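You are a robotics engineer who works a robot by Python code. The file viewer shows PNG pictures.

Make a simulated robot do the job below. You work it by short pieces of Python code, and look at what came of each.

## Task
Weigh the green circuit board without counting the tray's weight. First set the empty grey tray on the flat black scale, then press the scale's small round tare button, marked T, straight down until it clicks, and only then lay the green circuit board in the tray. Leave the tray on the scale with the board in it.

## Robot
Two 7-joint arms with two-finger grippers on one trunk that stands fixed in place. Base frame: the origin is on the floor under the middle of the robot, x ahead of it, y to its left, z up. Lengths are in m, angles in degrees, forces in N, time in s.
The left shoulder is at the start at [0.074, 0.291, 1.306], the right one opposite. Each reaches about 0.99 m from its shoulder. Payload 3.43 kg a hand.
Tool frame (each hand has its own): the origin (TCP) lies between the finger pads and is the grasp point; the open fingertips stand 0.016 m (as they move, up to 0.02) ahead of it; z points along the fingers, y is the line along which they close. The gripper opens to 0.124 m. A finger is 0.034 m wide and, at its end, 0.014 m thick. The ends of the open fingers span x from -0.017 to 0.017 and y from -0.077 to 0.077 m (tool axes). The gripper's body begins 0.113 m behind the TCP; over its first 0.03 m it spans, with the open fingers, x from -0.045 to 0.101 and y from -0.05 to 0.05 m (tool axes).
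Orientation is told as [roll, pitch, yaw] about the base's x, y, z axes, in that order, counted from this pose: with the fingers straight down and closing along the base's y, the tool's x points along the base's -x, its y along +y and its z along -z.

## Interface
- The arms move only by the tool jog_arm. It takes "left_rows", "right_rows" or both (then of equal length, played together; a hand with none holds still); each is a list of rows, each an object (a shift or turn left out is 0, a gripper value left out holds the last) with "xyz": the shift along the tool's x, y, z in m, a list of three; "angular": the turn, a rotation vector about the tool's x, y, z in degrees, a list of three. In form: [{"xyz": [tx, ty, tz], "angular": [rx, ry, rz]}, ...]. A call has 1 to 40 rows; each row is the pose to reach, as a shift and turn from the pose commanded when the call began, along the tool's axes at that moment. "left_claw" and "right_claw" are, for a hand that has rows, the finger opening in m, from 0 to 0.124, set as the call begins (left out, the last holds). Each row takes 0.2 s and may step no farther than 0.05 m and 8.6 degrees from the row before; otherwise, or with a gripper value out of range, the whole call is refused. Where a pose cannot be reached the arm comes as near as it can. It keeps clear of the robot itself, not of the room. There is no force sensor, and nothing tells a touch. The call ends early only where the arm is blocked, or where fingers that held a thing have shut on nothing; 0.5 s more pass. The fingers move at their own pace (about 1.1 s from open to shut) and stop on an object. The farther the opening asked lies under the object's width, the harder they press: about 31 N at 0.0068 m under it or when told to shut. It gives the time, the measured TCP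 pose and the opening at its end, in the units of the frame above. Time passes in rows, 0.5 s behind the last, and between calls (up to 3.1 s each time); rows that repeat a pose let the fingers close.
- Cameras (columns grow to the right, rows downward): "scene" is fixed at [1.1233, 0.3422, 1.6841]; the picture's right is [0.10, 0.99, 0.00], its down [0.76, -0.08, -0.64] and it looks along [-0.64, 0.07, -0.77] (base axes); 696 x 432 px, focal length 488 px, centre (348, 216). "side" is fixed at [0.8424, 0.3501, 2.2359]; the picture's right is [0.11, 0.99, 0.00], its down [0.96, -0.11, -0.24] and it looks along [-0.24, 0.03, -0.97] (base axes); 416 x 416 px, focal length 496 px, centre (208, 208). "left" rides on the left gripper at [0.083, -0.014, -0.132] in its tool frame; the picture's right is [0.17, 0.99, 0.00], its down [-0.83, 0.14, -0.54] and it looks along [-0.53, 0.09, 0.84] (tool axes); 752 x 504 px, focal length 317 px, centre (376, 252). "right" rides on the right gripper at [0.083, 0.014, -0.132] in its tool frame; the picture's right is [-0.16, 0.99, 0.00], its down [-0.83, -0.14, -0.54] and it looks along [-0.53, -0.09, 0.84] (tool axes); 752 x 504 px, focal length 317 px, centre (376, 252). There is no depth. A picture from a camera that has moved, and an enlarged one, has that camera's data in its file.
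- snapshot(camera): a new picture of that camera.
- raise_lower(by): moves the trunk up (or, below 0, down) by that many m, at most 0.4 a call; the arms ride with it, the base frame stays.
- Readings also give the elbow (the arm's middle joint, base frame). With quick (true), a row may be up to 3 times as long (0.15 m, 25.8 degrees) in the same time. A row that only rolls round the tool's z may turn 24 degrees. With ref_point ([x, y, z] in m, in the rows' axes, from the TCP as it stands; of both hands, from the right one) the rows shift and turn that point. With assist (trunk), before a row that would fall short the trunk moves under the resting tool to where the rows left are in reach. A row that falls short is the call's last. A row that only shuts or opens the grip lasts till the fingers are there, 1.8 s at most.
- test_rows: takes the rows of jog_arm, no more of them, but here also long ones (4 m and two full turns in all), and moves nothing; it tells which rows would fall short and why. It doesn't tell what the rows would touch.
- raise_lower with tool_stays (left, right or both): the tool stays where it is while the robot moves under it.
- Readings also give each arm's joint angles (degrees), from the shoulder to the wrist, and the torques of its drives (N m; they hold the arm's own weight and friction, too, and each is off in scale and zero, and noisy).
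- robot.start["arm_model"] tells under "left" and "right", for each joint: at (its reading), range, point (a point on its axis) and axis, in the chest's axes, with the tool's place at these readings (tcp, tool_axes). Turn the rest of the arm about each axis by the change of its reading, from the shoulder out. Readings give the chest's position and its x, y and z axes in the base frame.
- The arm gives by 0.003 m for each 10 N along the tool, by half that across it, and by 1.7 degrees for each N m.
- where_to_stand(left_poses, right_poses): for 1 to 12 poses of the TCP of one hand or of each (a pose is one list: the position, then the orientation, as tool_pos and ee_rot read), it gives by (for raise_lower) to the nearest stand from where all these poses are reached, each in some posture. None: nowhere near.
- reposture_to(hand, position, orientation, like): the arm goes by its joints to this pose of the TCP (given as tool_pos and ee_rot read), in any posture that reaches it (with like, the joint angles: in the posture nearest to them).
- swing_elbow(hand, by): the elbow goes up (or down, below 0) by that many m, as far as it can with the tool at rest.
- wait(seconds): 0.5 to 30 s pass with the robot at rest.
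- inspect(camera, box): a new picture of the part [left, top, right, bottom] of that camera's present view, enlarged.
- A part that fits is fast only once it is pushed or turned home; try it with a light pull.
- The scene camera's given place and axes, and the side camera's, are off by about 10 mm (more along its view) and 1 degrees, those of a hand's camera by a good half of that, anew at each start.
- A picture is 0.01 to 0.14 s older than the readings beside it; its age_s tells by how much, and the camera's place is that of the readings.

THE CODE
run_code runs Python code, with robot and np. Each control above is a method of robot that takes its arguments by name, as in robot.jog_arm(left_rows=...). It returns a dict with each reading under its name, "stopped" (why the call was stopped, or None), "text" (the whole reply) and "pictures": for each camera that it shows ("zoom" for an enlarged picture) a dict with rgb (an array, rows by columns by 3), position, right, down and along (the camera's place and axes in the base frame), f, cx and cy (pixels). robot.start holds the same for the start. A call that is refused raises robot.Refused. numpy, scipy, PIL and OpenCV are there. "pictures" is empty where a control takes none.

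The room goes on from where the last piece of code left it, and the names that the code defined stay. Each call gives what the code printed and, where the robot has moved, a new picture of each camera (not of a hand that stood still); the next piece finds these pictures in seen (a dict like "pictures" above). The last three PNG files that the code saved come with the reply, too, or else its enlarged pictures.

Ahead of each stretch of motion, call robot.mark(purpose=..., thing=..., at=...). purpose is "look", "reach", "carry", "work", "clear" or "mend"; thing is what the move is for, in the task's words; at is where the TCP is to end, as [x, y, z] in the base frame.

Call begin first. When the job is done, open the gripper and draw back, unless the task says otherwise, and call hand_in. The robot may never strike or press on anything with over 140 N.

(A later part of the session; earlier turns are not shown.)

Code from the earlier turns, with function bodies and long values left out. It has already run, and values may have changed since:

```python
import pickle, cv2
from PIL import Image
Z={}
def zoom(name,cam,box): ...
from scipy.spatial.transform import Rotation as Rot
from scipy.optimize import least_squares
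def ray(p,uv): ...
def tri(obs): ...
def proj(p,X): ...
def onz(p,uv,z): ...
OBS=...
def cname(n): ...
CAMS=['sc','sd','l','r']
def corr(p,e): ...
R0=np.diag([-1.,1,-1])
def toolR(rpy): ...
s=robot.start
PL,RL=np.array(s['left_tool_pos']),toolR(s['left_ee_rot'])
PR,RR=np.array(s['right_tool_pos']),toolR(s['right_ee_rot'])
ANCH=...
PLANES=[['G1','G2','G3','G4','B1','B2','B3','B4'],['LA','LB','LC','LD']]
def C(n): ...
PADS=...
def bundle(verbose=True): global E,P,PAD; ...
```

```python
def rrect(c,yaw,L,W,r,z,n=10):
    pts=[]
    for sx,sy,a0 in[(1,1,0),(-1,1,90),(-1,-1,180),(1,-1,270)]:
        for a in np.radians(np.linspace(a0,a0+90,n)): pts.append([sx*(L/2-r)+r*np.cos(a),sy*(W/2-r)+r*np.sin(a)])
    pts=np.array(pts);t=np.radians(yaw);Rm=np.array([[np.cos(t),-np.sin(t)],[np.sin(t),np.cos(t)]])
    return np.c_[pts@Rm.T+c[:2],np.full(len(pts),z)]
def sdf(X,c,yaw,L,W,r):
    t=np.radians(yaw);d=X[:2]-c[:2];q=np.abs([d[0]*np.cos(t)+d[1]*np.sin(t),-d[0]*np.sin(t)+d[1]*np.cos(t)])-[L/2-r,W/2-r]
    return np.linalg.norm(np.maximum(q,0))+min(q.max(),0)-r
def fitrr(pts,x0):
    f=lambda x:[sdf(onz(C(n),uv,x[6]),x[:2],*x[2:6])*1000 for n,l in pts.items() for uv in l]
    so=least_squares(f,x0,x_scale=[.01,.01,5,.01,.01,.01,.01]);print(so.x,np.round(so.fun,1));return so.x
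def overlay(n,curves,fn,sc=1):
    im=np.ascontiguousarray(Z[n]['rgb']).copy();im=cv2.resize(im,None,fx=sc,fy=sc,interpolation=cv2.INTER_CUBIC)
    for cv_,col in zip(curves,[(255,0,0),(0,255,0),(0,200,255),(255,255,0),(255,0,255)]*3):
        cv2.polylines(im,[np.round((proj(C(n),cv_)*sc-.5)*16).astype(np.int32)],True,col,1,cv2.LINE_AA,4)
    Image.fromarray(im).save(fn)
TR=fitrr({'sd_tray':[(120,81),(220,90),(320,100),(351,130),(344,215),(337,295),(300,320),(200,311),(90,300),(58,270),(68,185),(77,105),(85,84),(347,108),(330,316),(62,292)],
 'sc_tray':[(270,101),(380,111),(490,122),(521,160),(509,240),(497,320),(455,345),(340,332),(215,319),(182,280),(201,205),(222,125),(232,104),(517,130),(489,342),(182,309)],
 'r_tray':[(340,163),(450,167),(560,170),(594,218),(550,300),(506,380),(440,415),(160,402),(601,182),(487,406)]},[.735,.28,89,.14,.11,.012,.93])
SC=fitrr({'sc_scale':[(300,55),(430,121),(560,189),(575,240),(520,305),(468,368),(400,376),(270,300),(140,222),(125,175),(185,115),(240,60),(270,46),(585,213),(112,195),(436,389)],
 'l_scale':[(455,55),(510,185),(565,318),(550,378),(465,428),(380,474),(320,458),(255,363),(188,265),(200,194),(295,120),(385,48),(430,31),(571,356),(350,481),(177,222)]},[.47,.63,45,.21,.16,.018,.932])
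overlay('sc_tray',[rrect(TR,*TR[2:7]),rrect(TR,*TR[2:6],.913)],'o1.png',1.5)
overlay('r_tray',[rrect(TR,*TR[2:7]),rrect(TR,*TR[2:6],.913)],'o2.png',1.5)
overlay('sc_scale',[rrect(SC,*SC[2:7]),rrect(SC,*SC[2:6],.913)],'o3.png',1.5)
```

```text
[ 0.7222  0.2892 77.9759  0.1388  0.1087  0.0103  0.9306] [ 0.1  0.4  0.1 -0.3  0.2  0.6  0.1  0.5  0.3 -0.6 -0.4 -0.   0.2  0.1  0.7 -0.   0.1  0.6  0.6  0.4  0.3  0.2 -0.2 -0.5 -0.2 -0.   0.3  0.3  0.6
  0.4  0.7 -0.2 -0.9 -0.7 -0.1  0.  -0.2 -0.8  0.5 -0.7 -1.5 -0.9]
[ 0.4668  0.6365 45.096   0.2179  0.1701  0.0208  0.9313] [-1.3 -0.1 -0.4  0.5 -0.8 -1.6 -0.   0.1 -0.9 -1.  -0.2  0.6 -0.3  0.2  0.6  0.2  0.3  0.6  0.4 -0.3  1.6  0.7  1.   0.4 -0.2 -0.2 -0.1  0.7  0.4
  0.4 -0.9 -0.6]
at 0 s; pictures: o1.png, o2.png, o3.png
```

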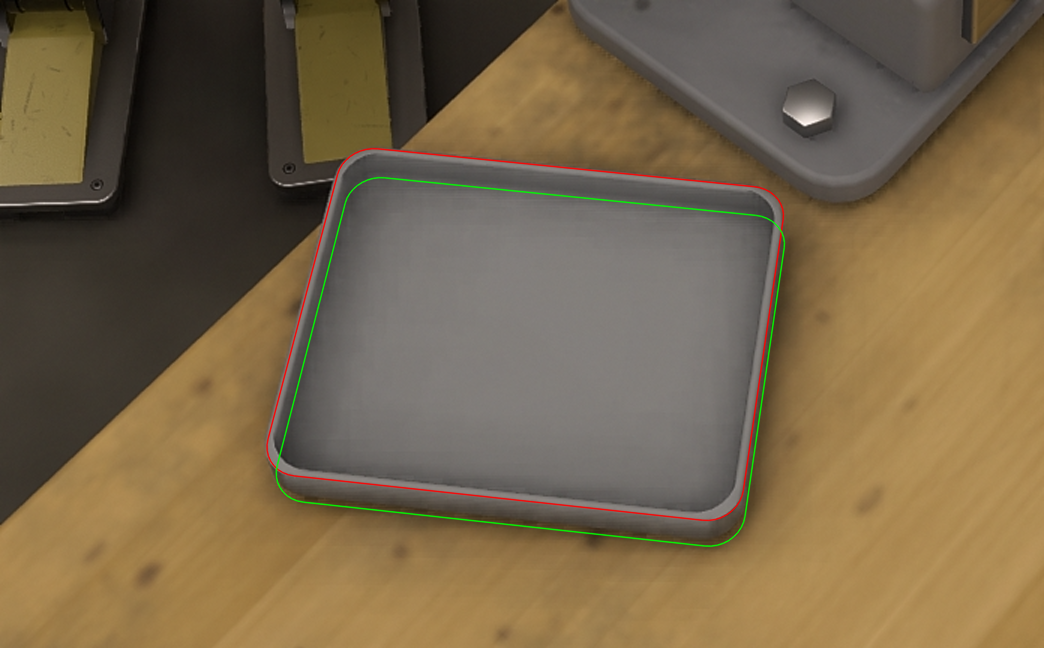

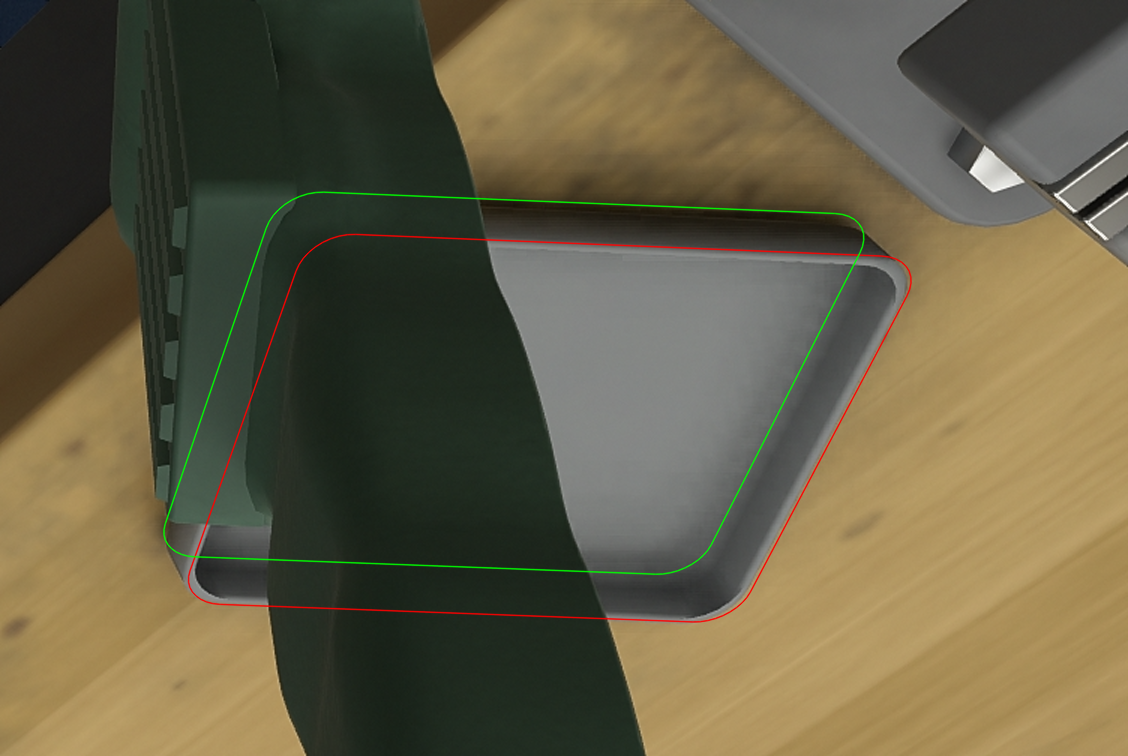

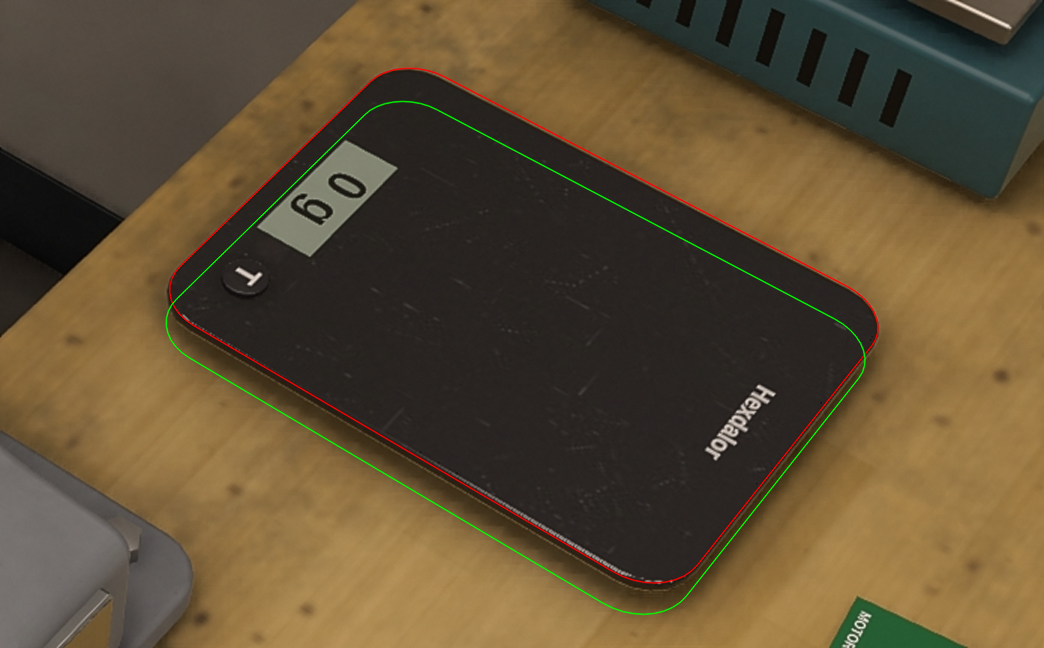

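```python
from scipy.interpolate import CubicSpline,PchipInterpolator
print('vise jaw corner',tri([(C('sd_vise'),(150,266)),(C('sc_vise'),(283,207))]), 'base',onz(C('sd_vise'),(235,385),.925),onz(C('sd_vise'),(120,292),.925))
CMD={'p':PL.copy(),'R':toolR([0,0,0])}
def rows_from(poses):
    return [{'xyz':(CMD['R'].T@(np.array(p)-CMD['p'])).tolist(),'angular':Rot.from_matrix(CMD['R'].T@R).as_rotvec(degrees=True).tolist()} for p,R in poses]
def bez(ctrl,t):
    c=np.array(ctrl,float)
    while len(c)>1: c=c[:-1]*(1-t)+c[1:]*t
    return c[0]
def path(ctrl,rpy,n,turn=(0,1),start=None):
    p0,Rs=start or (CMD['p'],CMD['R'])
    c=[p0]+list(ctrl);T=np.linspace(0,1,400);pts=np.array([bez(c,t) for t in T])
    L=np.r_[0,np.cumsum(np.linalg.norm(np.diff(pts,axis=0),axis=1))]+T*1e-9;L/=L[-1]
    rv=Rot.from_matrix(Rs.T@toolR(rpy)).as_rotvec();out=[]
    for i in range(1,n+1):
        u=i/n;sm=u*u*(3-2*u);sm=.75*sm+.25*u
        w=np.clip((u-turn[0])/(turn[1]-turn[0]),0,1);w=.75*w*w*(3-2*w)+.25*w
        out.append((bez(c,np.interp(sm,L,T)),Rs@Rot.from_rotvec(rv*w).as_matrix()))
    return out
def steps(poses):
    ps=[(CMD['p'],CMD['R'])]+poses
    return max(np.linalg.norm(b[0]-a[0]) for a,b in zip(ps,ps[1:])),max(np.degrees(Rot.from_matrix(a[1].T@b[1]).magnitude()) for a,b in zip(ps,ps[1:]))
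def test(poses): print(robot.test_rows(left_rows=rows_from(poses))['text'])
LOG=[]
def go(poses,claw=None):
    kw={} if claw is None else {'left_claw':claw}
    r=robot.jog_arm(left_rows=rows_from(poses),**kw);LOG.append(r)
    if r['stopped'] is None: CMD['p'],CMD['R']=np.array(poses[-1][0]),poses[-1][1]
    print('stopped',r['stopped'],'cmd',CMD['p']);print('\n'.join(l for l in r['text'].split('\n') if not l.startswith('right_')))
    return r
W=lambda p,y:(np.array(p),toolR([0,0,y]))
test([W([.722,.289,1.12],78),W([.722,.289,.935],78),W([.722,.289,1.1],78),W([.485,.654,1.05],45),W([.485,.654,.955],45),W([.485,.654,1.02],45),W([.445,.537,1.0],45),W([.445,.537,.95],45),W([.445,.537,1.02],45),W([.649,.722,1.02],-38.6),W([.649,.722,.932],-38.6),W([.649,.722,1.0],-38.6),W([.485,.654,1.0],-45),W([.485,.654,.955],-45)])
test([W([.722,.289,1.12],-102),W([.722,.289,.935],-102),W([.722,.289,1.1],-102),W([.485,.654,1.05],-45),W([.485,.654,.955],-45)])
```

```text
vise jaw corner [0.6115 0.33   1.0358] base [0.6785 0.3767 0.925 ] [0.6054 0.3051 0.925 ]
left hand would fall short: row 1, 2, 3, 4 (row 1: joint 5, 7 at its end (1 is at the shoulder); short by 0.157 m and 34.0 degrees; another posture of the arm reaches the last pose; with assist the robot looks for a place from which the rows are in reach)
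left hand would fall short: row 1, 2, 3, 4 (row 1: joint 2, 5 at its end (1 is at the shoulder); short by 0.122 m and 35.0 degrees; another posture of the arm reaches the last pose; with assist the robot looks for a place from which the rows are in reach)
at 0 s; pictures: scene, side
```

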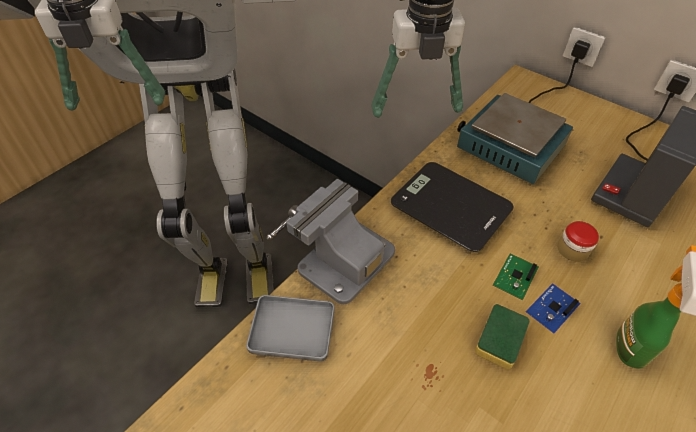

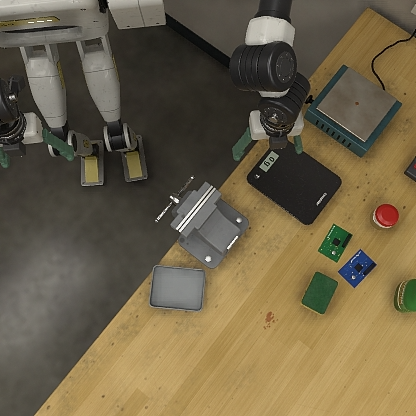

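```python
AM=robot.start['arm_model']
CH=[np.array(s['chest position']),np.array(s['chest axes']).T]
def fk(q,h='left',full=False,ch=None):
    m=AM[h];R=np.eye(3);t=np.zeros(3);pts=[];ch=ch or CH
    for i in range(7):
        a=np.array(m['axis'][i]);a/=np.linalg.norm(a);p=np.array(m['point'][i])
        pts.append(ch[0]+ch[1]@(R@p+t))
        Ri=cv2.Rodrigues(a*np.radians(q[i]-m['at'][i]))[0]
        t=t+R@(p-Ri@p);R=R@Ri
    P_=ch[0]+ch[1]@(R@m['tcp']+t);R_=ch[1]@R@np.array(m['tool_axes']).T
    return (P_,R_,np.array(pts)) if full else (P_,R_)
q0=np.array(AM['left']['at']);print(fk(q0,full=True))
def ik(p,R,qs,h='left',w=1e-5,ch=None):
    rg=np.array(AM[h]['range'])
    def f(q):
        a,b=fk(q,h,ch=ch);return np.r_[a-p,.3*cv2.Rodrigues(b@R.T)[0].ravel(),w*(q-qs)]
    so=least_squares(f,np.clip(qs,rg[:,0]+.1,rg[:,1]-.1),bounds=(rg[:,0],rg[:,1]),max_nfev=80)
    return so.x,np.linalg.norm(so.fun[:6])
rng=np.random.default_rng(0);rg=np.array(AM['left']['range'])
for nm,pp in dict(t78=W([.722,.289,.935],78),t102=W([.722,.289,.935],-102),t102h=W([.722,.289,1.03],-102),b=W([.649,.722,.932],-38.6)).items():
    print(nm)
    for qs in [q0]+[rng.uniform(rg[:,0],rg[:,1]) for _ in range(10)]:
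        q,e=ik(*pp,qs)
        if e<.003 or qs is q0: print(np.round(q),round(e,4),fk(q,full=True)[2][3])
print(robot.where_to_stand(left_poses=[[.722,.289,.935,0,0,-102],[.722,.289,1.03,0,0,-102],[.485,.654,.955,0,0,-45],[.445,.537,.95,0,0,-45],[.649,.722,.932,0,0,-38.6],[.649,.722,1.02,0,0,-38.6]])['text'])
```

```text
(array([0.4647, 0.5325, 1.1979]), array([[-1.    , -0.0008, -0.0001],
       [-0.0008,  1.    ,  0.    ],
       [ 0.0001, -0.    , -1.    ]]), array([[0.0743, 0.2161, 1.3065],
       [0.0743, 0.291 , 1.3065],
       [0.0959, 0.3778, 1.3794],
       [0.1781, 0.5743, 1.5476],
       [0.4393, 0.492 , 1.5073],
       [0.4648, 0.5325, 1.4429],
       [0.4648, 0.5325, 1.3879]]))
t78
[-66. 147.  90.  51. -81.   8. 172.] 0.128 [0.4141 0.4737 1.2911]
[131. -11. 147.  58.  46.  38. -67.] 0.0 [0.4506 0.2349 1.3723]
[ 115.   15. -101.   38.  -82.    8. -168.] 0.0 [0.4543 0.3582 1.2922]
[ 117.   15. -105.   40.  -80.   11. -166.] 0.0 [0.4543 0.3591 1.2978]
t102
[-66. 147.  86.  70. -76.  -1.  25.] 0.0572 [0.414  0.4738 1.2886]
[114.  15. -96.  37. -84.   4.  11.] 0.0 [0.4542 0.357  1.2865]
[117. -15. 106.  41.  80.  12. 141.] 0.0 [0.4538 0.2202 1.2995]
[114. -15.  96.  37.  84.   4. 146.] 0.0 [0.4538 0.2225 1.2866]
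[  75.    0.   -2.   65.    5. -113. -106.] 0.0 [0.382  0.2926 1.0732]
[ 131.   11. -147.   58.  -46.   38.   44.] 0.0 [0.4509 0.3448 1.3725]
t102h
[-58. 147.  87.  71. -84.   4.  27.] 0.0564 [0.4129 0.4737 1.3389]
[ 127.   15. -112.   45.  -84.   21.   17.] 0.0 [0.4494 0.361  1.3655]
[140. -11. 147.  61.  52.  44. 115.] 0.0 [0.4347 0.2339 1.4328]
b
[-59. 143.   4.  29. -16.  64.  91.] 0.0 [0.3857 0.5192 1.3   ]
[ 86.  33.  18.  31.  -4. -96. -72.] 0.0 [0.3624 0.5101 1.172 ]
[-59. 143. -10.  29.  15.  64. 118.] 0.0 [0.3808 0.5258 1.3007]
[ 103.   32.   13.    3.   33.  -80. -106.] 0.0 [0.3934 0.5037 1.2609]
[ 104.   33.   13.    2.   32.  -80. -105.] 0.0 [0.3932 0.5048 1.2655]
by: None
at 0 s; pictures: scene, side
```

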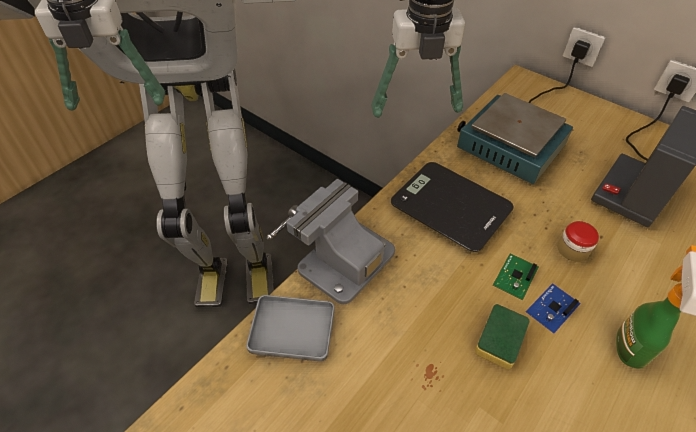

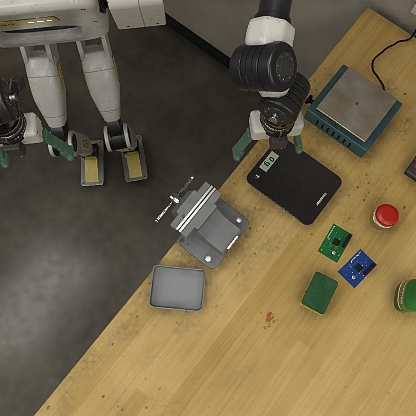

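```python
for pz in [[.722,.289,.935,0,0,-102],[.722,.289,1.03,0,0,-102],[.722,.289,1.1,0,0,-102],[.722,.289,.935,0,0,78],[.722,.289,1.03,0,0,78],[.485,.654,.955,0,0,-45],[.445,.537,.95,0,0,-45],[.649,.722,.932,0,0,-38.6],[.649,.722,.98,0,0,-38.6],[.649,.722,1.02,0,0,-38.6]]:
    print(pz,robot.where_to_stand(left_poses=[pz])['text'])
test([W([.649,.722,1.02],-38.6),W([.649,.722,.932],-38.6)])
qa=np.array([125,13,-130,50,-60,28,30.])
for nm,pp in dict(t=W([.722,.289,.935],-102),th=W([.722,.289,1.03],-102),thh=W([.722,.289,1.1],-102),mid=W([.68,.5,1.03],-110),sc135=W([.485,.654,.955],-135),sc45=W([.485,.654,.955],-45),btn=W([.445,.537,.95],-45),btn135=W([.445,.537,.95],-135),bh=W([.649,.722,1.0],-38.6),b=W([.649,.722,.932],-38.6)).items():
    q,e=ik(*pp,qa);print(nm,np.round(q),round(e,4),fk(q,full=True)[2][3])
```

```text
[0.722, 0.289, 0.935, 0, 0, -102] by: -0.2
[0.722, 0.289, 1.03, 0, 0, -102] by: -0.1
[0.722, 0.289, 1.1, 0, 0, -102] by: 0.0
[0.722, 0.289, 0.935, 0, 0, 78] by: -0.2
[0.722, 0.289, 1.03, 0, 0, 78] by: -0.1
[0.485, 0.654, 0.955, 0, 0, -45] by: 0.0
[0.445, 0.537, 0.95, 0, 0, -45] by: 0.0
[0.649, 0.722, 0.932, 0, 0, -38.6] by: -0.2
[0.649, 0.722, 0.98, 0, 0, -38.6] by: -0.1
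[0.649, 0.722, 1.02, 0, 0, -38.6] by: None
every row is in reach
t [ 125.   13. -132.   52.  -62.   30.   31.] 0.0 [0.453  0.3566 1.3434]
th [ 135.   13. -132.   54.  -68.   36.   29.] 0.0 [0.4423 0.3571 1.403 ]
thh [ 139.   12. -130.   49.  -78.   39.   21.] 0.0 [0.4361 0.344  1.4307]
mid [ 137.   34. -134.   56.  -72.   32.    1.] 0.0 [0.395  0.4848 1.3997]
sc135 [ 140.   72. -129.   84.  -75.    9.  -34.] 0.0 [0.214  0.6489 1.3457]
sc45 [ 143.   71. -133.   84.  -73.   10.   56.] 0.0 [0.2156 0.6474 1.3529]
btn [ 148.   72. -136.  110.  -72.    3.   79.] 0.0 [0.2061 0.6502 1.359 ]
btn135 [ 148.   72. -136.  110.  -72.    3.  -11.] 0.0 [0.2061 0.6501 1.3595]
bh [ 124.   37. -147.   20.  -68.   50.   43.] 0.0217 [0.3918 0.5104 1.3191]
b [ 116.   37. -147.   18.  -59.   52.   50.] 0.0192 [0.3931 0.5065 1.2741]
at 0 s; pictures: scene, side
```

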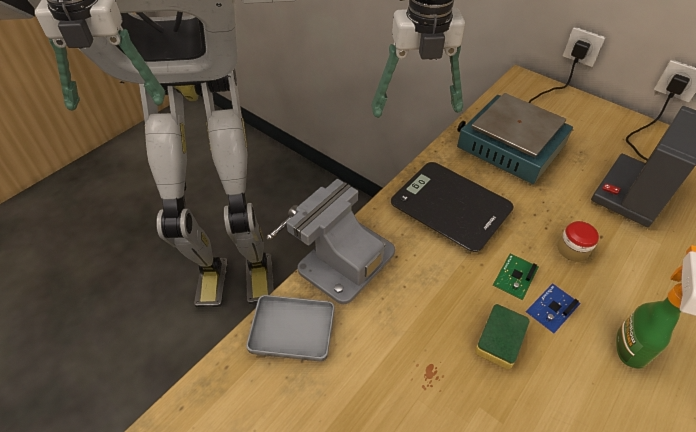

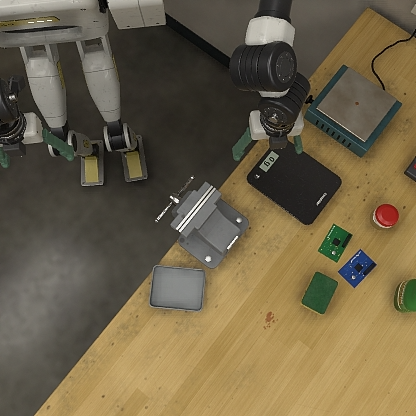

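```python
print('bench corner',onz(C('sc_0'),(515,65),.913),onz(C('sc_0'),(660,120),.913),'wall foot',onz(C('sc_0'),(245,120),0),onz(C('sc_0'),(372,195),0))
for dz in(0,-.06,-.12):
    ch=[CH[0]+[0,0,dz],CH[1]]
    for nm,qs in dict(B=[120,37,-140,25,-50,50,50],Cc=[120,25,140,25,50,50,150]).items():
        for z in(.932,.98):
            q,e=ik(*W([.649,.722,z],-38.6),np.array(qs,float),ch=ch);print(dz,nm,z,np.round(q),round(e,4))
def sim(qa_,qb_):
    for u in np.linspace(0,1,11):
        p,R,pts=fk(qa_+(qb_-qa_)*u,full=True);print(round(u,1),p,R[:,2],pts[3])
for y in(-102,78):
  for nm,qs in dict(B=[140,12,-142,55,-65,42,30],Cc=[140,-11,147,61,52,44,115 if y<0 else -65]).items():
    q,e=ik(*W([.715,.295,1.12],y),np.array(qs,float));print(y,nm,np.round(q),e)
    if e<.002: sim(q0,q)
```

```text
bench corner [-0.0563  0.9508  0.913 ] [0.2219 1.2428 0.913 ] wall foot [-1.0392 -0.0017  0.    ] [-0.4191  0.6194  0.    ]
0 B 0.932 [ 116.   37. -147.   18.  -59.   52.   50.] 0.0192
0 B 0.98 [ 121.   37. -147.   20.  -66.   51.   45.] 0.0205
0 Cc 0.932 [120.  35. 147.  26.  53.  51. 153.] 0.0183
0 Cc 0.98 [126.  35. 147.  29.  53.  55. 151.] 0.0144
-0.06 B 0.932 [ 123.   37. -147.   20.  -67.   50.   44.] 0.0212
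-0.06 B 0.98 [ 128.   37. -147.   21.  -73.   49.   40.] 0.0252
-0.06 Cc 0.932 [127.  35. 147.  29.  53.  56. 151.] 0.0138
-0.06 Cc 0.98 [133.  35. 147.  32.  52.  61. 149.] 0.0126
-0.12 B 0.932 [ 130.   37. -147.   22.  -75.   48.   39.] 0.0265
-0.12 B 0.98 [ 135.   37. -147.   23.  -80.   46.   35.] 0.0329
-0.12 Cc 0.932 [135.  35. 147.  32.  52.  62. 148.] 0.0126
-0.12 Cc 0.98 [141.  34. 147.  34.  50.  66. 146.] 0.0139
-102 B [ 143.   12. -135.   53.  -75.   43.   25.] 2.0147331692726023e-07
0.0 [0.4647 0.5325 1.1979] [-0.0001  0.     -1.    ] [0.1781 0.5743 1.5476]
0.1 [0.4333 0.6001 1.1699] [ 0.0825 -0.1782 -0.9805] [0.1172 0.626  1.4938]
0.2 [0.4143 0.6225 1.1092] [ 0.1491 -0.3671 -0.9181] [0.0862 0.6604 1.4185]
0.3 [0.42   0.5984 1.0375] [ 0.1732 -0.5439 -0.8211] [0.0915 0.6755 1.3377]
0.4 [0.4479 0.5369 0.9765] [ 0.1362 -0.6848 -0.7159] [0.1314 0.671  1.2684]
0.5 [0.4863 0.4548 0.9388] [ 0.0395 -0.7676 -0.6397] [0.197  0.6479 1.2246]
0.6 [0.5249 0.3727 0.9257] [-0.0903 -0.7744 -0.6262] [0.2745 0.6082 1.215 ]
0.7 [0.5619 0.3093 0.9327] [-0.2051 -0.6945 -0.6896] [0.3481 0.5552 1.2408]
0.8 [0.6035 0.2763 0.9596] [-0.2496 -0.528  -0.8118] [0.4037 0.4923 1.2969]
0.9 [0.6563 0.2748 1.0163] [-0.1827 -0.2876 -0.9401] [0.4311 0.423  1.3726]
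1.0 [0.715 0.295 1.12 ] [ 0. -0. -1.] [0.4258 0.3504 1.4549]
-102 Cc [145. -11. 141.  57.  67.  47. 125.] 2.458723680027195e-07
0.0 [0.4647 0.5325 1.1979] [-0.0001  0.     -1.    ] [0.1781 0.5743 1.5476]
0.1 [0.5583 0.4685 1.3703] [ 0.5464 -0.3882 -0.7421] [0.1121 0.6266 1.4937]
0.2 [0.5149 0.4692 1.6143] [ 0.7667 -0.6336 -0.1037] [0.0783 0.6615 1.4155]
0.3 [0.3234 0.5564 1.7951] [ 0.5227 -0.6373  0.5662] [0.0844 0.6764 1.3295]
0.4 [0.0723 0.7089 1.7994] [-0.0489 -0.4113  0.9102] [0.1299 0.6697 1.2549]
0.5 [-0.0994  0.8688  1.6095] [-0.6304 -0.067   0.7733] [0.2054 0.6408 1.2085]
0.6 [-0.089   0.9661  1.3155] [-0.9315  0.2422  0.2711] [0.2944 0.5903 1.2013]
0.7 [0.1053 0.9489 1.0583] [-0.8607  0.3952 -0.3209] [0.3766 0.5206 1.2355]
0.8 [0.3862 0.805  0.9437] [-0.5452  0.3566 -0.7587] [0.4325 0.4351 1.3033]
0.9 [0.6201 0.5665 0.987 ] [-0.2065  0.1857 -0.9606] [0.4486 0.3392 1.3881]
1.0 [0.715 0.295 1.12 ] [ 0. -0. -1.] [0.4208 0.2391 1.4688]
78 B [ 132.    3. -147.   21.  -84.   62.  172.] 0.06654824006991719
78 Cc [145. -11. 140.  56.  68.  47. -54.] 3.1942329536284845e-07
0.0 [0.4647 0.5325 1.1979] [-0.0001  0.     -1.    ] [0.1781 0.5743 1.5476]
0.1 [0.559  0.4691 1.3698] [ 0.5473 -0.3879 -0.7416] [0.1123 0.6267 1.4936]
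0.2 [0.5167 0.4706 1.6139] [ 0.7684 -0.6318 -0.1019] [0.0785 0.6615 1.4152]
0.3 [0.3263 0.5589 1.7951] [ 0.5248 -0.6326  0.5696] [0.0847 0.6764 1.3293]
0.4 [0.0761 0.7124 1.8   ] [-0.0468 -0.4029  0.914 ] [0.1301 0.6696 1.2545]
0.5 [-0.0951  0.873   1.6106] [-0.6279 -0.0554  0.7763] [0.2056 0.6406 1.208 ]
0.6 [-0.0846  0.9702  1.3168] [-0.9278  0.2549  0.2723] [0.2945 0.59   1.2005]
0.7 [0.1093 0.952  1.0596] [-0.8555  0.4061 -0.3212] [0.3766 0.5202 1.2343]
0.8 [0.3892 0.8067 0.9447] [-0.5396  0.3635 -0.7594] [0.4327 0.4347 1.3017]
0.9 [0.6217 0.5669 0.9876] [-0.2026  0.1883 -0.961 ] [0.4491 0.3388 1.3861]
1.0 [0.715 0.295 1.12 ] [-0.  0. -1.] [0.4217 0.2386 1.4667]
at 0 s; pictures: none, as the robot has not moved
```

```python
tp=[.712,.292,1.15]
q,e=ik(*W(tp,-102),np.array([145,12,-141,53,-70,45,30.]));print(q,e)
robot.mark(purpose='reach',thing='grey tray',at=[.722,.289,.934])
try:
    r=robot.reposture_to(hand='left',position=tp,orientation=[0,0,-102],like=q.tolist());print(r['text']);LOG.append(r)
except robot.Refused as ex: print('refused',ex)
```

```text
[ 146.2838   10.5519 -138.2898   53.2314  -74.3959   47.8822   24.5949] 1.1557718475559877e-07
time: 8.9
left_tool_pos: [0.7119, 0.2922, 1.1489]
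left_ee_rot: [0.0, -0.2, -102.1]
left_width: 0.124
left_joint angles: [145.5, 10.9, -136.2, 51.9, -76.8, 46.6, 22.7]
left_joint torques: [29.05, -2.94, 3.77, -5.67, -0.01, 0.3, -0.07]
left_elbow: [0.4165, 0.3427, 1.4701]
right_tool_pos: [0.4328, 0.0308, 1.2234]
right_ee_rot: [-0.1, 0.0, 0.1]
right_width: 0.1239
right_joint angles: [157.7, -0.9, -95.9, 96.8, -77.7, 39.9, -170.2]
right_joint torques: [20.78, 7.86, 5.41, -5.85, 0.21, -0.09, 0.12]
right_elbow: [0.3675, -0.2547, 1.5549]
trunk travel left (down, up): [-0.461, 0.13]
chest position: [0.0566, 0.0001, 1.3156]
chest axes: [[0.8938, -0.0001, -0.4484], [0.0, 1.0, -0.0001], [0.4484, 0.0001, 0.8938]]
at 9 s; pictures: scene, left, side
```

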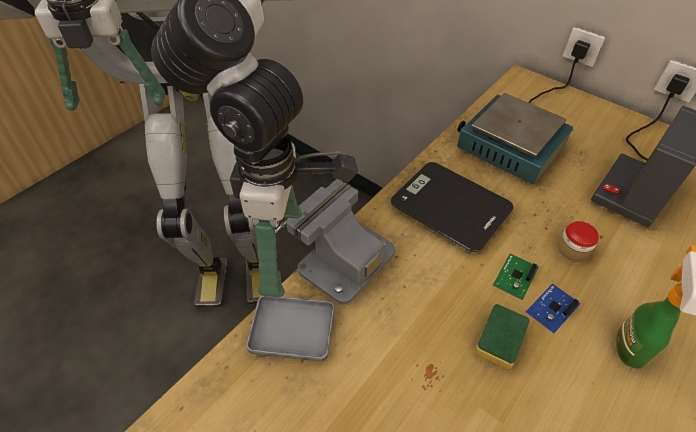

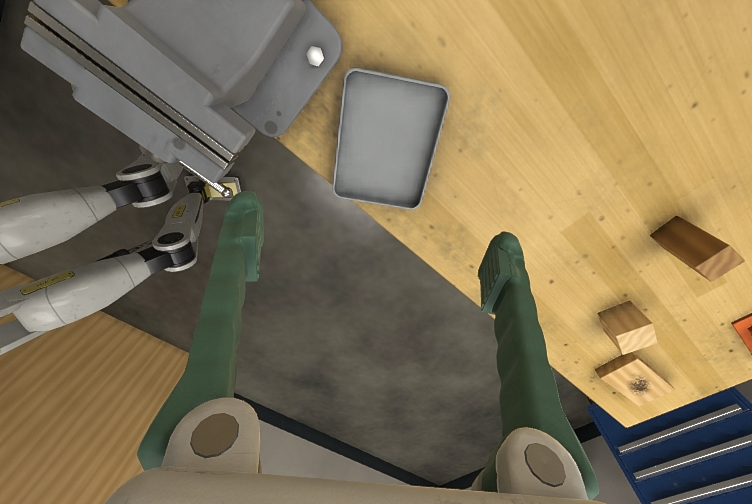

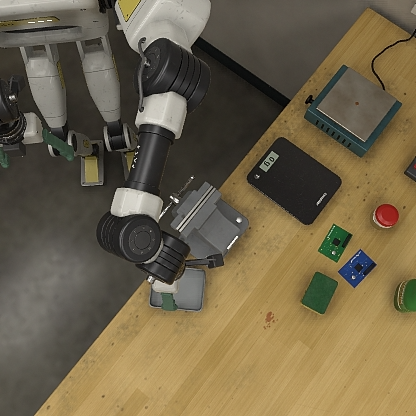

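```python
CMD['p']=np.array(tp);CMD['R']=toolR([0,0,-102])
Z['l_1']=seen['left']
zoom('l_tray1','left',[180,25,480,225])
overlay('l_tray1',[rrect(TR,*TR[2:7]),rrect(TR,*TR[2:6],.913)],'o1.png',1)
zoom('sc_f1','scene',[215,235,331,307])
for k in ['vspot','vspot2','vspot3','vj2','vh1']: print(k,proj(C('l_tray1'),P[k]))
```

```text
l_tray1 (504, 752, 3) {'position': array([0.7161, 0.3763, 1.2834]), 'right': array([ 0.9991, -0.0429, -0.0007]), 'down': array([-0.0357, -0.839 ,  0.5429]), 'along': array([-0.0238, -0.5424, -0.8398]), 'f': 795.3, 'cx': 491.3, 'cy': 570.3, 'age_s': 0.033}
sc_f1 (432, 696, 3) {'position': array([1.1233, 0.3422, 1.6841]), 'right': array([0.1024, 0.9947, 0.    ]), 'down': array([ 0.7631, -0.0786, -0.6414]), 'along': array([-0.6381,  0.0657, -0.7672]), 'f': 2929.4, 'cx': 798.0, 'cy': -114.0, 'age_s': 0.107}
vspot [ -3.0788 294.1712]
vspot2 [226.8972 254.7735]
vspot3 [246.0889 218.6045]
vj2 [112.2975 356.1421]
vh1 [118.1066 417.6481]
at 9 s; pictures: l_tray1.png, o1.png, sc_f1.png
```

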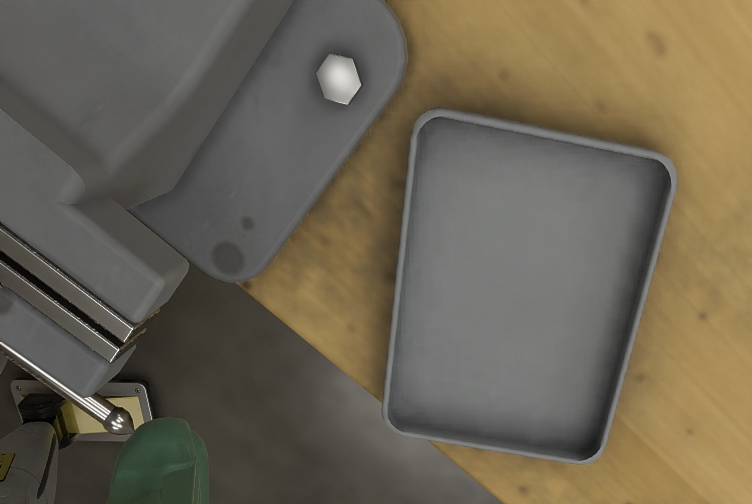

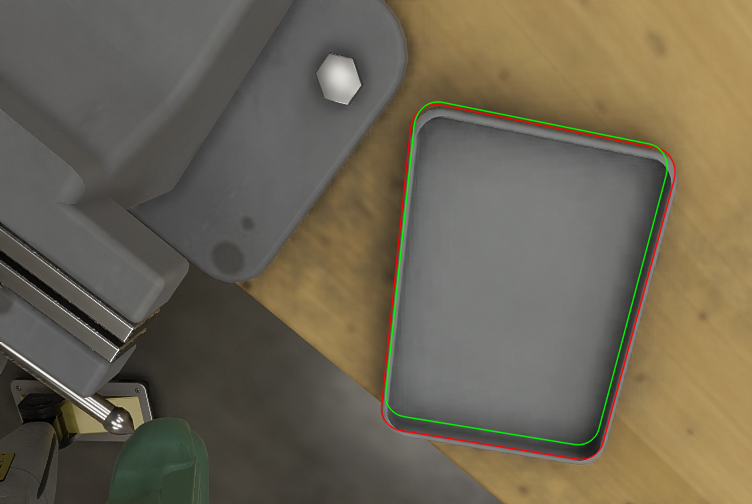

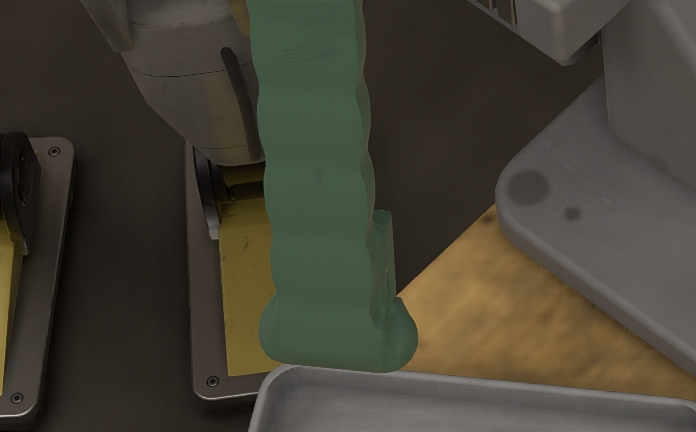

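```python
OBS['vspot2'].append(('l_tray1',(228,258)));OBS['vspot3'].append(('l_tray1',(248,223)));OBS['vj2'].append(('l_tray1',(111,361)));OBS['vh1'].append(('l_tray1',(118,421)))
OBS['bolt']=[('sc_tray',(539,69)),('sd_tray',(366,45)),('l_tray1',(338,79))]
bundle(['T','LA','G1','G3','bolt','vspot2','vspot3','vj2','stain'])
TRP={'sd_tray':[(120,81),(220,90),(320,100),(351,130),(344,215),(337,295),(300,320),(200,311),(90,300),(58,270),(68,185),(77,105),(85,84),(347,108),(330,316),(62,292)],
 'sc_tray':[(270,101),(380,111),(490,122),(521,160),(509,240),(497,320),(455,345),(340,332),(215,319),(182,280),(201,205),(222,125),(232,104),(517,130),(489,342),(182,309)],
 'r_tray':[(340,163),(450,167),(560,170),(594,218),(550,300),(506,380),(440,415),(160,402),(601,182),(487,406)],
 'l_tray1':[(450,109),(550,129),(650,149),(674,195),(640,320),(608,435),(570,462),(490,448),(410,435),(384,400),(397,270),(410,140)]}
TR=fitrr(TRP,TR)
test([W([.722,.289,1.02],-102),W([.722,.289,.934],-102),W([.722,.289,1.0],-102),W([.715,.40,1.06],-110),W([.62,.58,1.05],-125),W([.484,.654,1.0],-135),W([.484,.654,.95],-135),W([.484,.654,1.0],-135),W([.445,.537,1.0],-135),W([.445,.537,.945],-135)])
```

```text
sc [ 0.0023 -0.0064 -0.026 ] [ 0.2965  0.0527 -0.2658]
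sd [0.0007 0.0061 0.0042] [0.1862 0.1824 0.1637]
l [-0.0013 -0.0004 -0.0103] [-0.0335  0.0526 -0.2615]
r [-0.001  -0.0072 -0.0004] [ 0.6239  0.0562 -0.2422]
pad [ 0.0122  0.0555 -0.0213]
T [0.4446 0.5367 0.9335] [0.0006 0.0006 0.0037] [[0.1, -0.1], [-0.5, -0.2], [0.5, 0.2]]
LA [0.3756 0.5882 0.9311] [0.0008 0.0008 0.0037] [[-0.5, 0.1], [-0.3, 0.0], [2.3, -0.3]]
G1 [0.5958 0.7269 0.9139] [0.0008 0.001  0.0035] [[-0.6, -0.4], [0.2, 0.4], [0.2, 0.1]]
G3 [0.703  0.7168 0.9141] [0.0008 0.001  0.0035] [[-0.2, 0.7], [0.2, -0.7], [0.2, 0.1]]
vj2 [0.5876 0.3037 1.0372] [0.0003 0.0003 0.0033] [[-0.2, 0.4], [0.2, -0.8], [-0.2, 0.0], [-1.0, -1.9], [0.7, -0.8]]
vspot2 [0.5965 0.3126 0.9267] [0.0005 0.0004 0.0035] [[0.1, -0.0], [0.6, 0.2], [-0.8, 0.2], [-0.2, -0.0]]
vspot3 [0.6085 0.3267 0.9285] [0.0005 0.0004 0.0035] [[-1.6, 0.8], [-0.4, 0.4], [0.6, -0.3], [-0.6, -0.3]]
stain [0.8218 0.5166 0.9125] [0.0012 0.0011 0.0036] [[0.3, -0.7], [-0.0, 0.4], [-0.7, 1.1], [-0.2, 0.2]]
bolt [0.6551 0.3769 0.9337] [0.0006 0.0004 0.0037] [[0.3, 0.0], [0.1, 0.4], [-0.4, 0.3]]
[[-1.3, -0.3], [2.0, -3.8], [1.5, -0.2], [0.8, 0.1], [-1.4, 1.2], [1.1, 0.4], [2.6, -0.9], [-0.5, -2.2], [0.7, 0.4], [0.3, 1.4], [0.7, 3.5], [0.9, 2.3], [-1.2, -1.3], [0.6, 2.0]]
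[ 0.722   0.2883 77.9154  0.1392  0.1091  0.0108  0.9303] [ 0.2  0.4  0.2 -0.5  0.   0.4 -0.1  0.2  0.  -0.6 -0.5 -0.1  0.4  0.1  0.6 -0.1  0.1  0.7  0.7  0.3  0.2  0.1 -0.6 -0.8 -0.6 -0.3  0.   0.1  0.6
  0.6  0.7 -0.5 -0.9 -0.6  0.  -0.1 -0.3 -0.9 -0.1 -1.1 -1.3 -1.2  0.4  0.4  0.4  1.2  1.2  0.9  0.7  0.2  0.1 -0.6 -0.3 -0.1]
every row is in reach
at 9 s; pictures: scene, side
```

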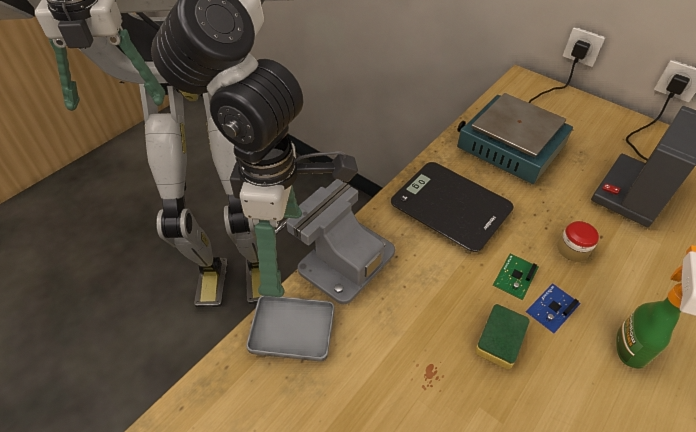

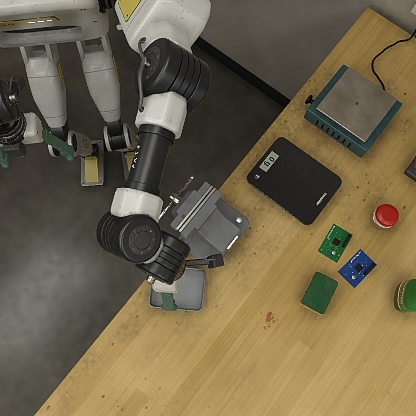

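```python
P1,R1=np.array(LOG[-1]['left_tool_pos']),toolR(LOG[-1]['left_ee_rot'])
SIL=[('sc_lf',PL,RL,-1,[(66,350),(73,366),(85,374),(100,376),(112,368)]),('sc_lf',PL,RL,1,[(607,315),(601,334),(590,344),(576,347),(562,341)]),
('sc_rf',PR,RR,-1,[(59,342),(67,360),(80,371),(97,375),(112,372)]),('sc_rf',PR,RR,1,[(652,315),(643,335),(630,343),(615,345),(601,337)]),
('sc_f1',P1,R1,1,[(259,330),(266,353),(285,363),(330,367),(380,372),(405,363),(418,337)]),
('l_f1',PL,RL,-1,[(290,112),(310,85),(335,69),(365,65),(390,69)]),('l_f2',PL,RL,1,[(340,50),(370,54),(400,70),(418,97)]),
('r_f1',PR,RR,-1,[(335,46),(305,49),(272,66),(250,97)]),('r_f2',PR,RR,1,[(350,30),(378,26),(410,31),(437,48)])]
def segd(o,d,a,b):
    ts=np.linspace(0,1,81)[:,None];X=a+(b-a)*ts-o;return np.linalg.norm(X-np.outer(X@d,d),axis=1).min()
def f(x):
    out=[]
    for n,p,R,sy,l in SIL:
        for uv in l:
            o,d=ray(C(n),uv);out.append(1000*(segd(R.T@(o-p),R.T@d,np.array([-x[0],sy*x[1],x[2]]),np.array([x[0],sy*x[1],x[2]]))-x[3]))
    return out
so=least_squares(f,[.01,.069,.009,.007],x_scale=.001);print(so.x,np.round(so.fun,1))
```

```text
[0.0102 0.0693 0.0083 0.0082] [ 1.1  1.1  0.7  0.4 -0.7 -0.4  0.1  0.7  0.8  0.3  0.9  0.5  0.4 -0.1 -0.5 -0.1 -0.4 -0.4 -0.1 -0.5 -0.2 -0.1 -0.7 -1.  -1.  -1.3 -0.8  0.6  0.1
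  0.1  0.   0.2  0.6  0.2 -0.1 -0.3  0.7  0.3 -0.2 -0.5  0.2 -0.1 -0.2 -0.2]
at 9 s; pictures: none, as the robot has not moved
```

```python
g=np.array([.7222,.2883,.9345])
robot.mark(purpose='reach',thing='grey tray',at=g.tolist())
ps=path([g+[0,0,.14],g+[0,0,.08],g],[0,0,-102.1],10);print(steps(ps))
r=go(ps)
```

```text
(np.float64(0.029374072792921258), np.float64(0.01360000000000069))
stopped None cmd [0.7222 0.2883 0.9345]
time: 11.3
left_tool_pos: [0.7218, 0.2885, 0.9348]
left_ee_rot: [0.0, -0.3, -102.1]
left_width: 0.124
left_joint angles: [123.5, 13.9, -126.3, 49.2, -66.7, 27.5, 26.8]
left_joint torques: [29.99, -2.0, 4.98, -3.35, 0.16, 0.14, 0.01]
left_elbow: [0.455, 0.3584, 1.3298]
left joints allow a turn about the tool's z of: [210.0, -160.0]
trunk travel left (down, up): [-0.461, 0.13]
chest position: [0.0567, 0.0, 1.3157]
chest axes: [[0.8939, 0.0, -0.4483], [0.0, 1.0, 0.0], [0.4483, 0.0, 0.8939]]
at 11 s; pictures: scene, left, side
```

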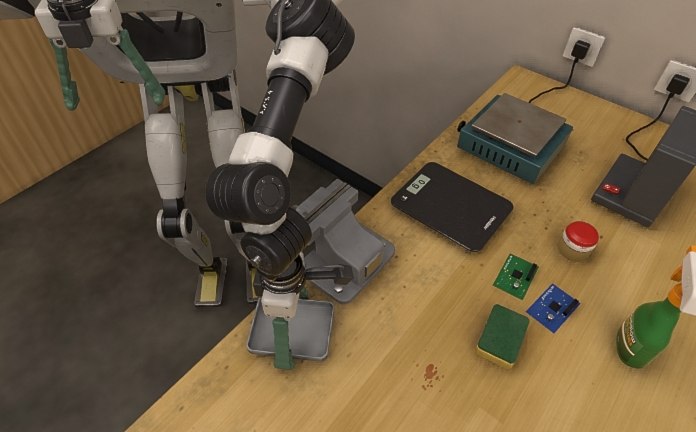

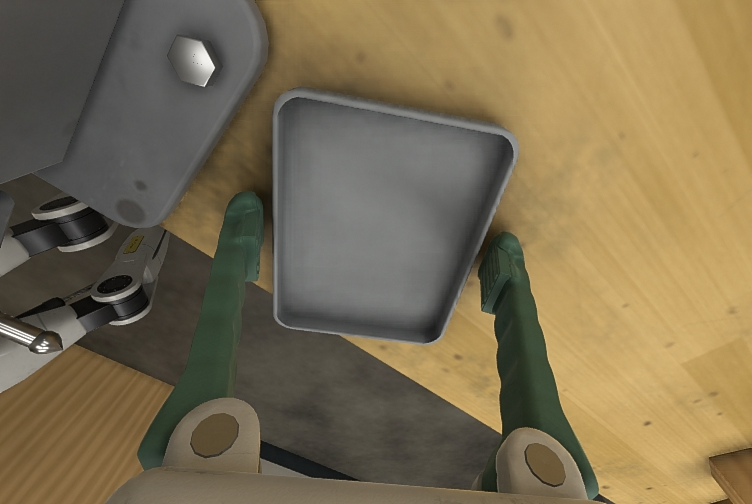

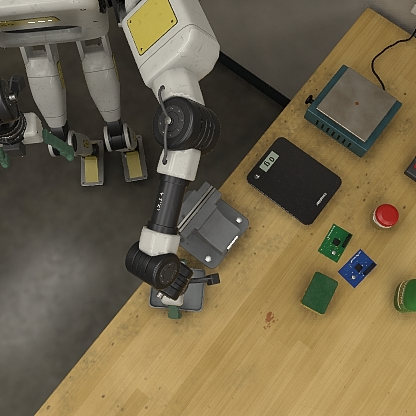

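```python
Z['l_2']=seen['left']
overlay('l_2',[rrect(TR,*TR[2:7]),rrect(TR,*TR[2:6],.9125)],'o1.png',1.5)
zoom('sc_f2','scene',[230,305,346,377]);zoom('r_f3','right',[520,225,646,309])
for k in ['bolt','vspot2','vspot3','vh1']: print(k,proj(C('l_2'),P[k]))
```

```text
sc_f2 (432, 696, 3) {'position': array([1.1233, 0.3422, 1.6841]), 'right': array([0.1024, 0.9947, 0.    ]), 'down': array([ 0.7631, -0.0786, -0.6414]), 'along': array([-0.6381,  0.0657, -0.7672]), 'f': 2929.4, 'cx': 708.0, 'cy': -534.0, 'age_s': 0.097}
r_f3 (504, 752, 3) {'position': array([0.3518, 0.0447, 1.3572]), 'right': array([ 0.1659,  0.9861, -0.0015]), 'down': array([ 0.8301, -0.1388,  0.5401]), 'along': array([ 0.5324, -0.0908, -0.8416]), 'f': 1893.6, 'cx': -859.4, 'cy': 162.5, 'age_s': 0.029}
bolt [190.8028  57.4081]
vspot2 [129.6654 209.5052]
vspot3 [138.1607 183.4878]
vh1 [ 43.9615 342.4103]
at 11 s; pictures: o1.png, sc_f2.png, r_f3.png
```

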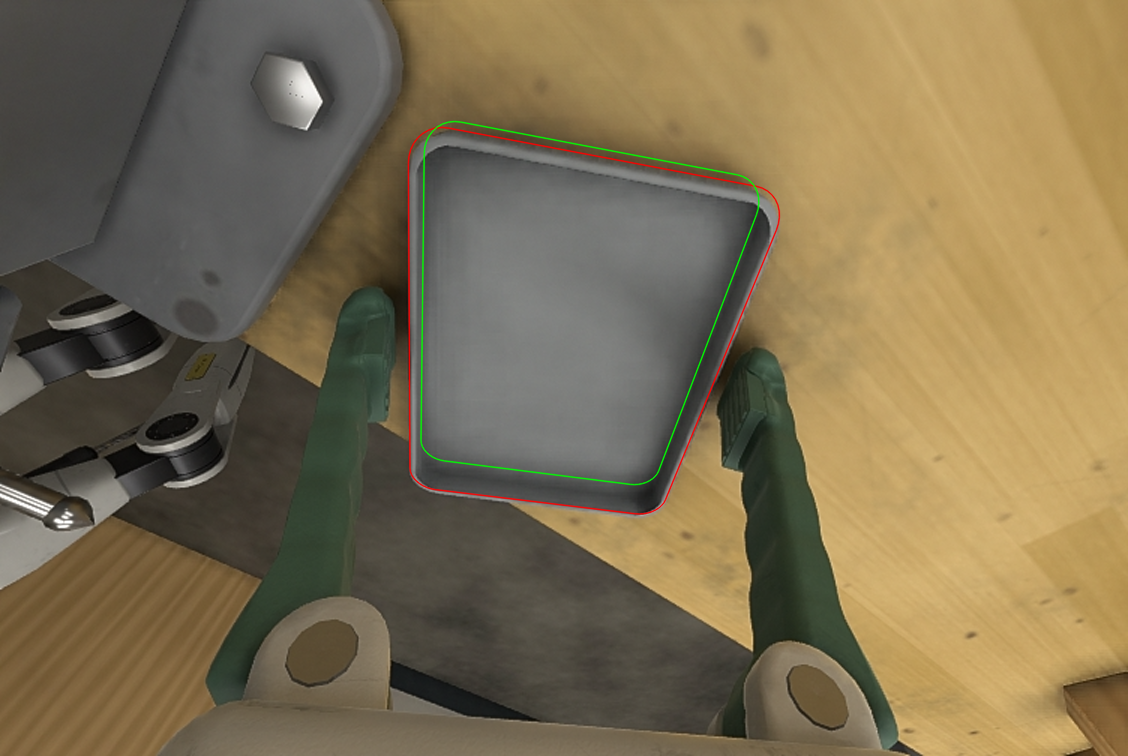

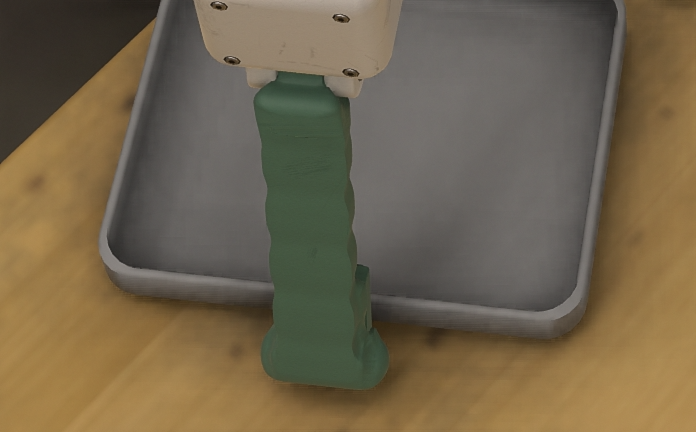

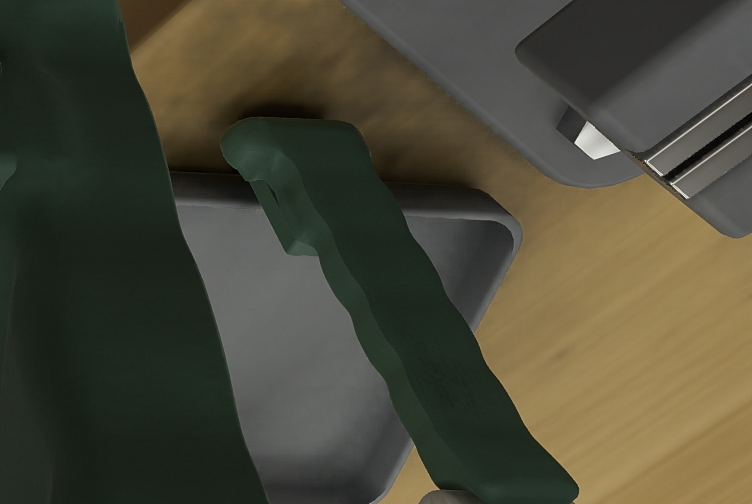

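```python
OBS['bolt'].append(('l_2',(191.5,61)));OBS['vspot2'].append(('l_2',(130,211)));OBS['vspot3'].append(('l_2',(140.5,185)))
r=go([(CMD['p'],CMD['R'])],claw=.098)
```

```text
stopped None cmd [0.7222 0.2883 0.9345]
time: 12.0
left_tool_pos: [0.7215, 0.2886, 0.9347]
left_ee_rot: [-0.2, 0.1, -102.0]
left_width: 0.1109
left_joint angles: [123.6, 13.7, -126.4, 49.2, -66.8, 27.2, 27.0]
left_joint torques: [30.49, -1.88, 4.81, -3.25, 0.06, 0.19, 0.01]
left_elbow: [0.4556, 0.3568, 1.3343]
left joints allow a turn about the tool's z of: [210.0, -160.0]
trunk travel left (down, up): [-0.461, 0.13]
chest position: [0.0565, 0.0001, 1.3157]
chest axes: [[0.8939, 0.0, -0.4482], [0.0, 1.0, -0.0001], [0.4482, 0.0001, 0.8939]]
at 12 s; pictures: scene, left, side
```

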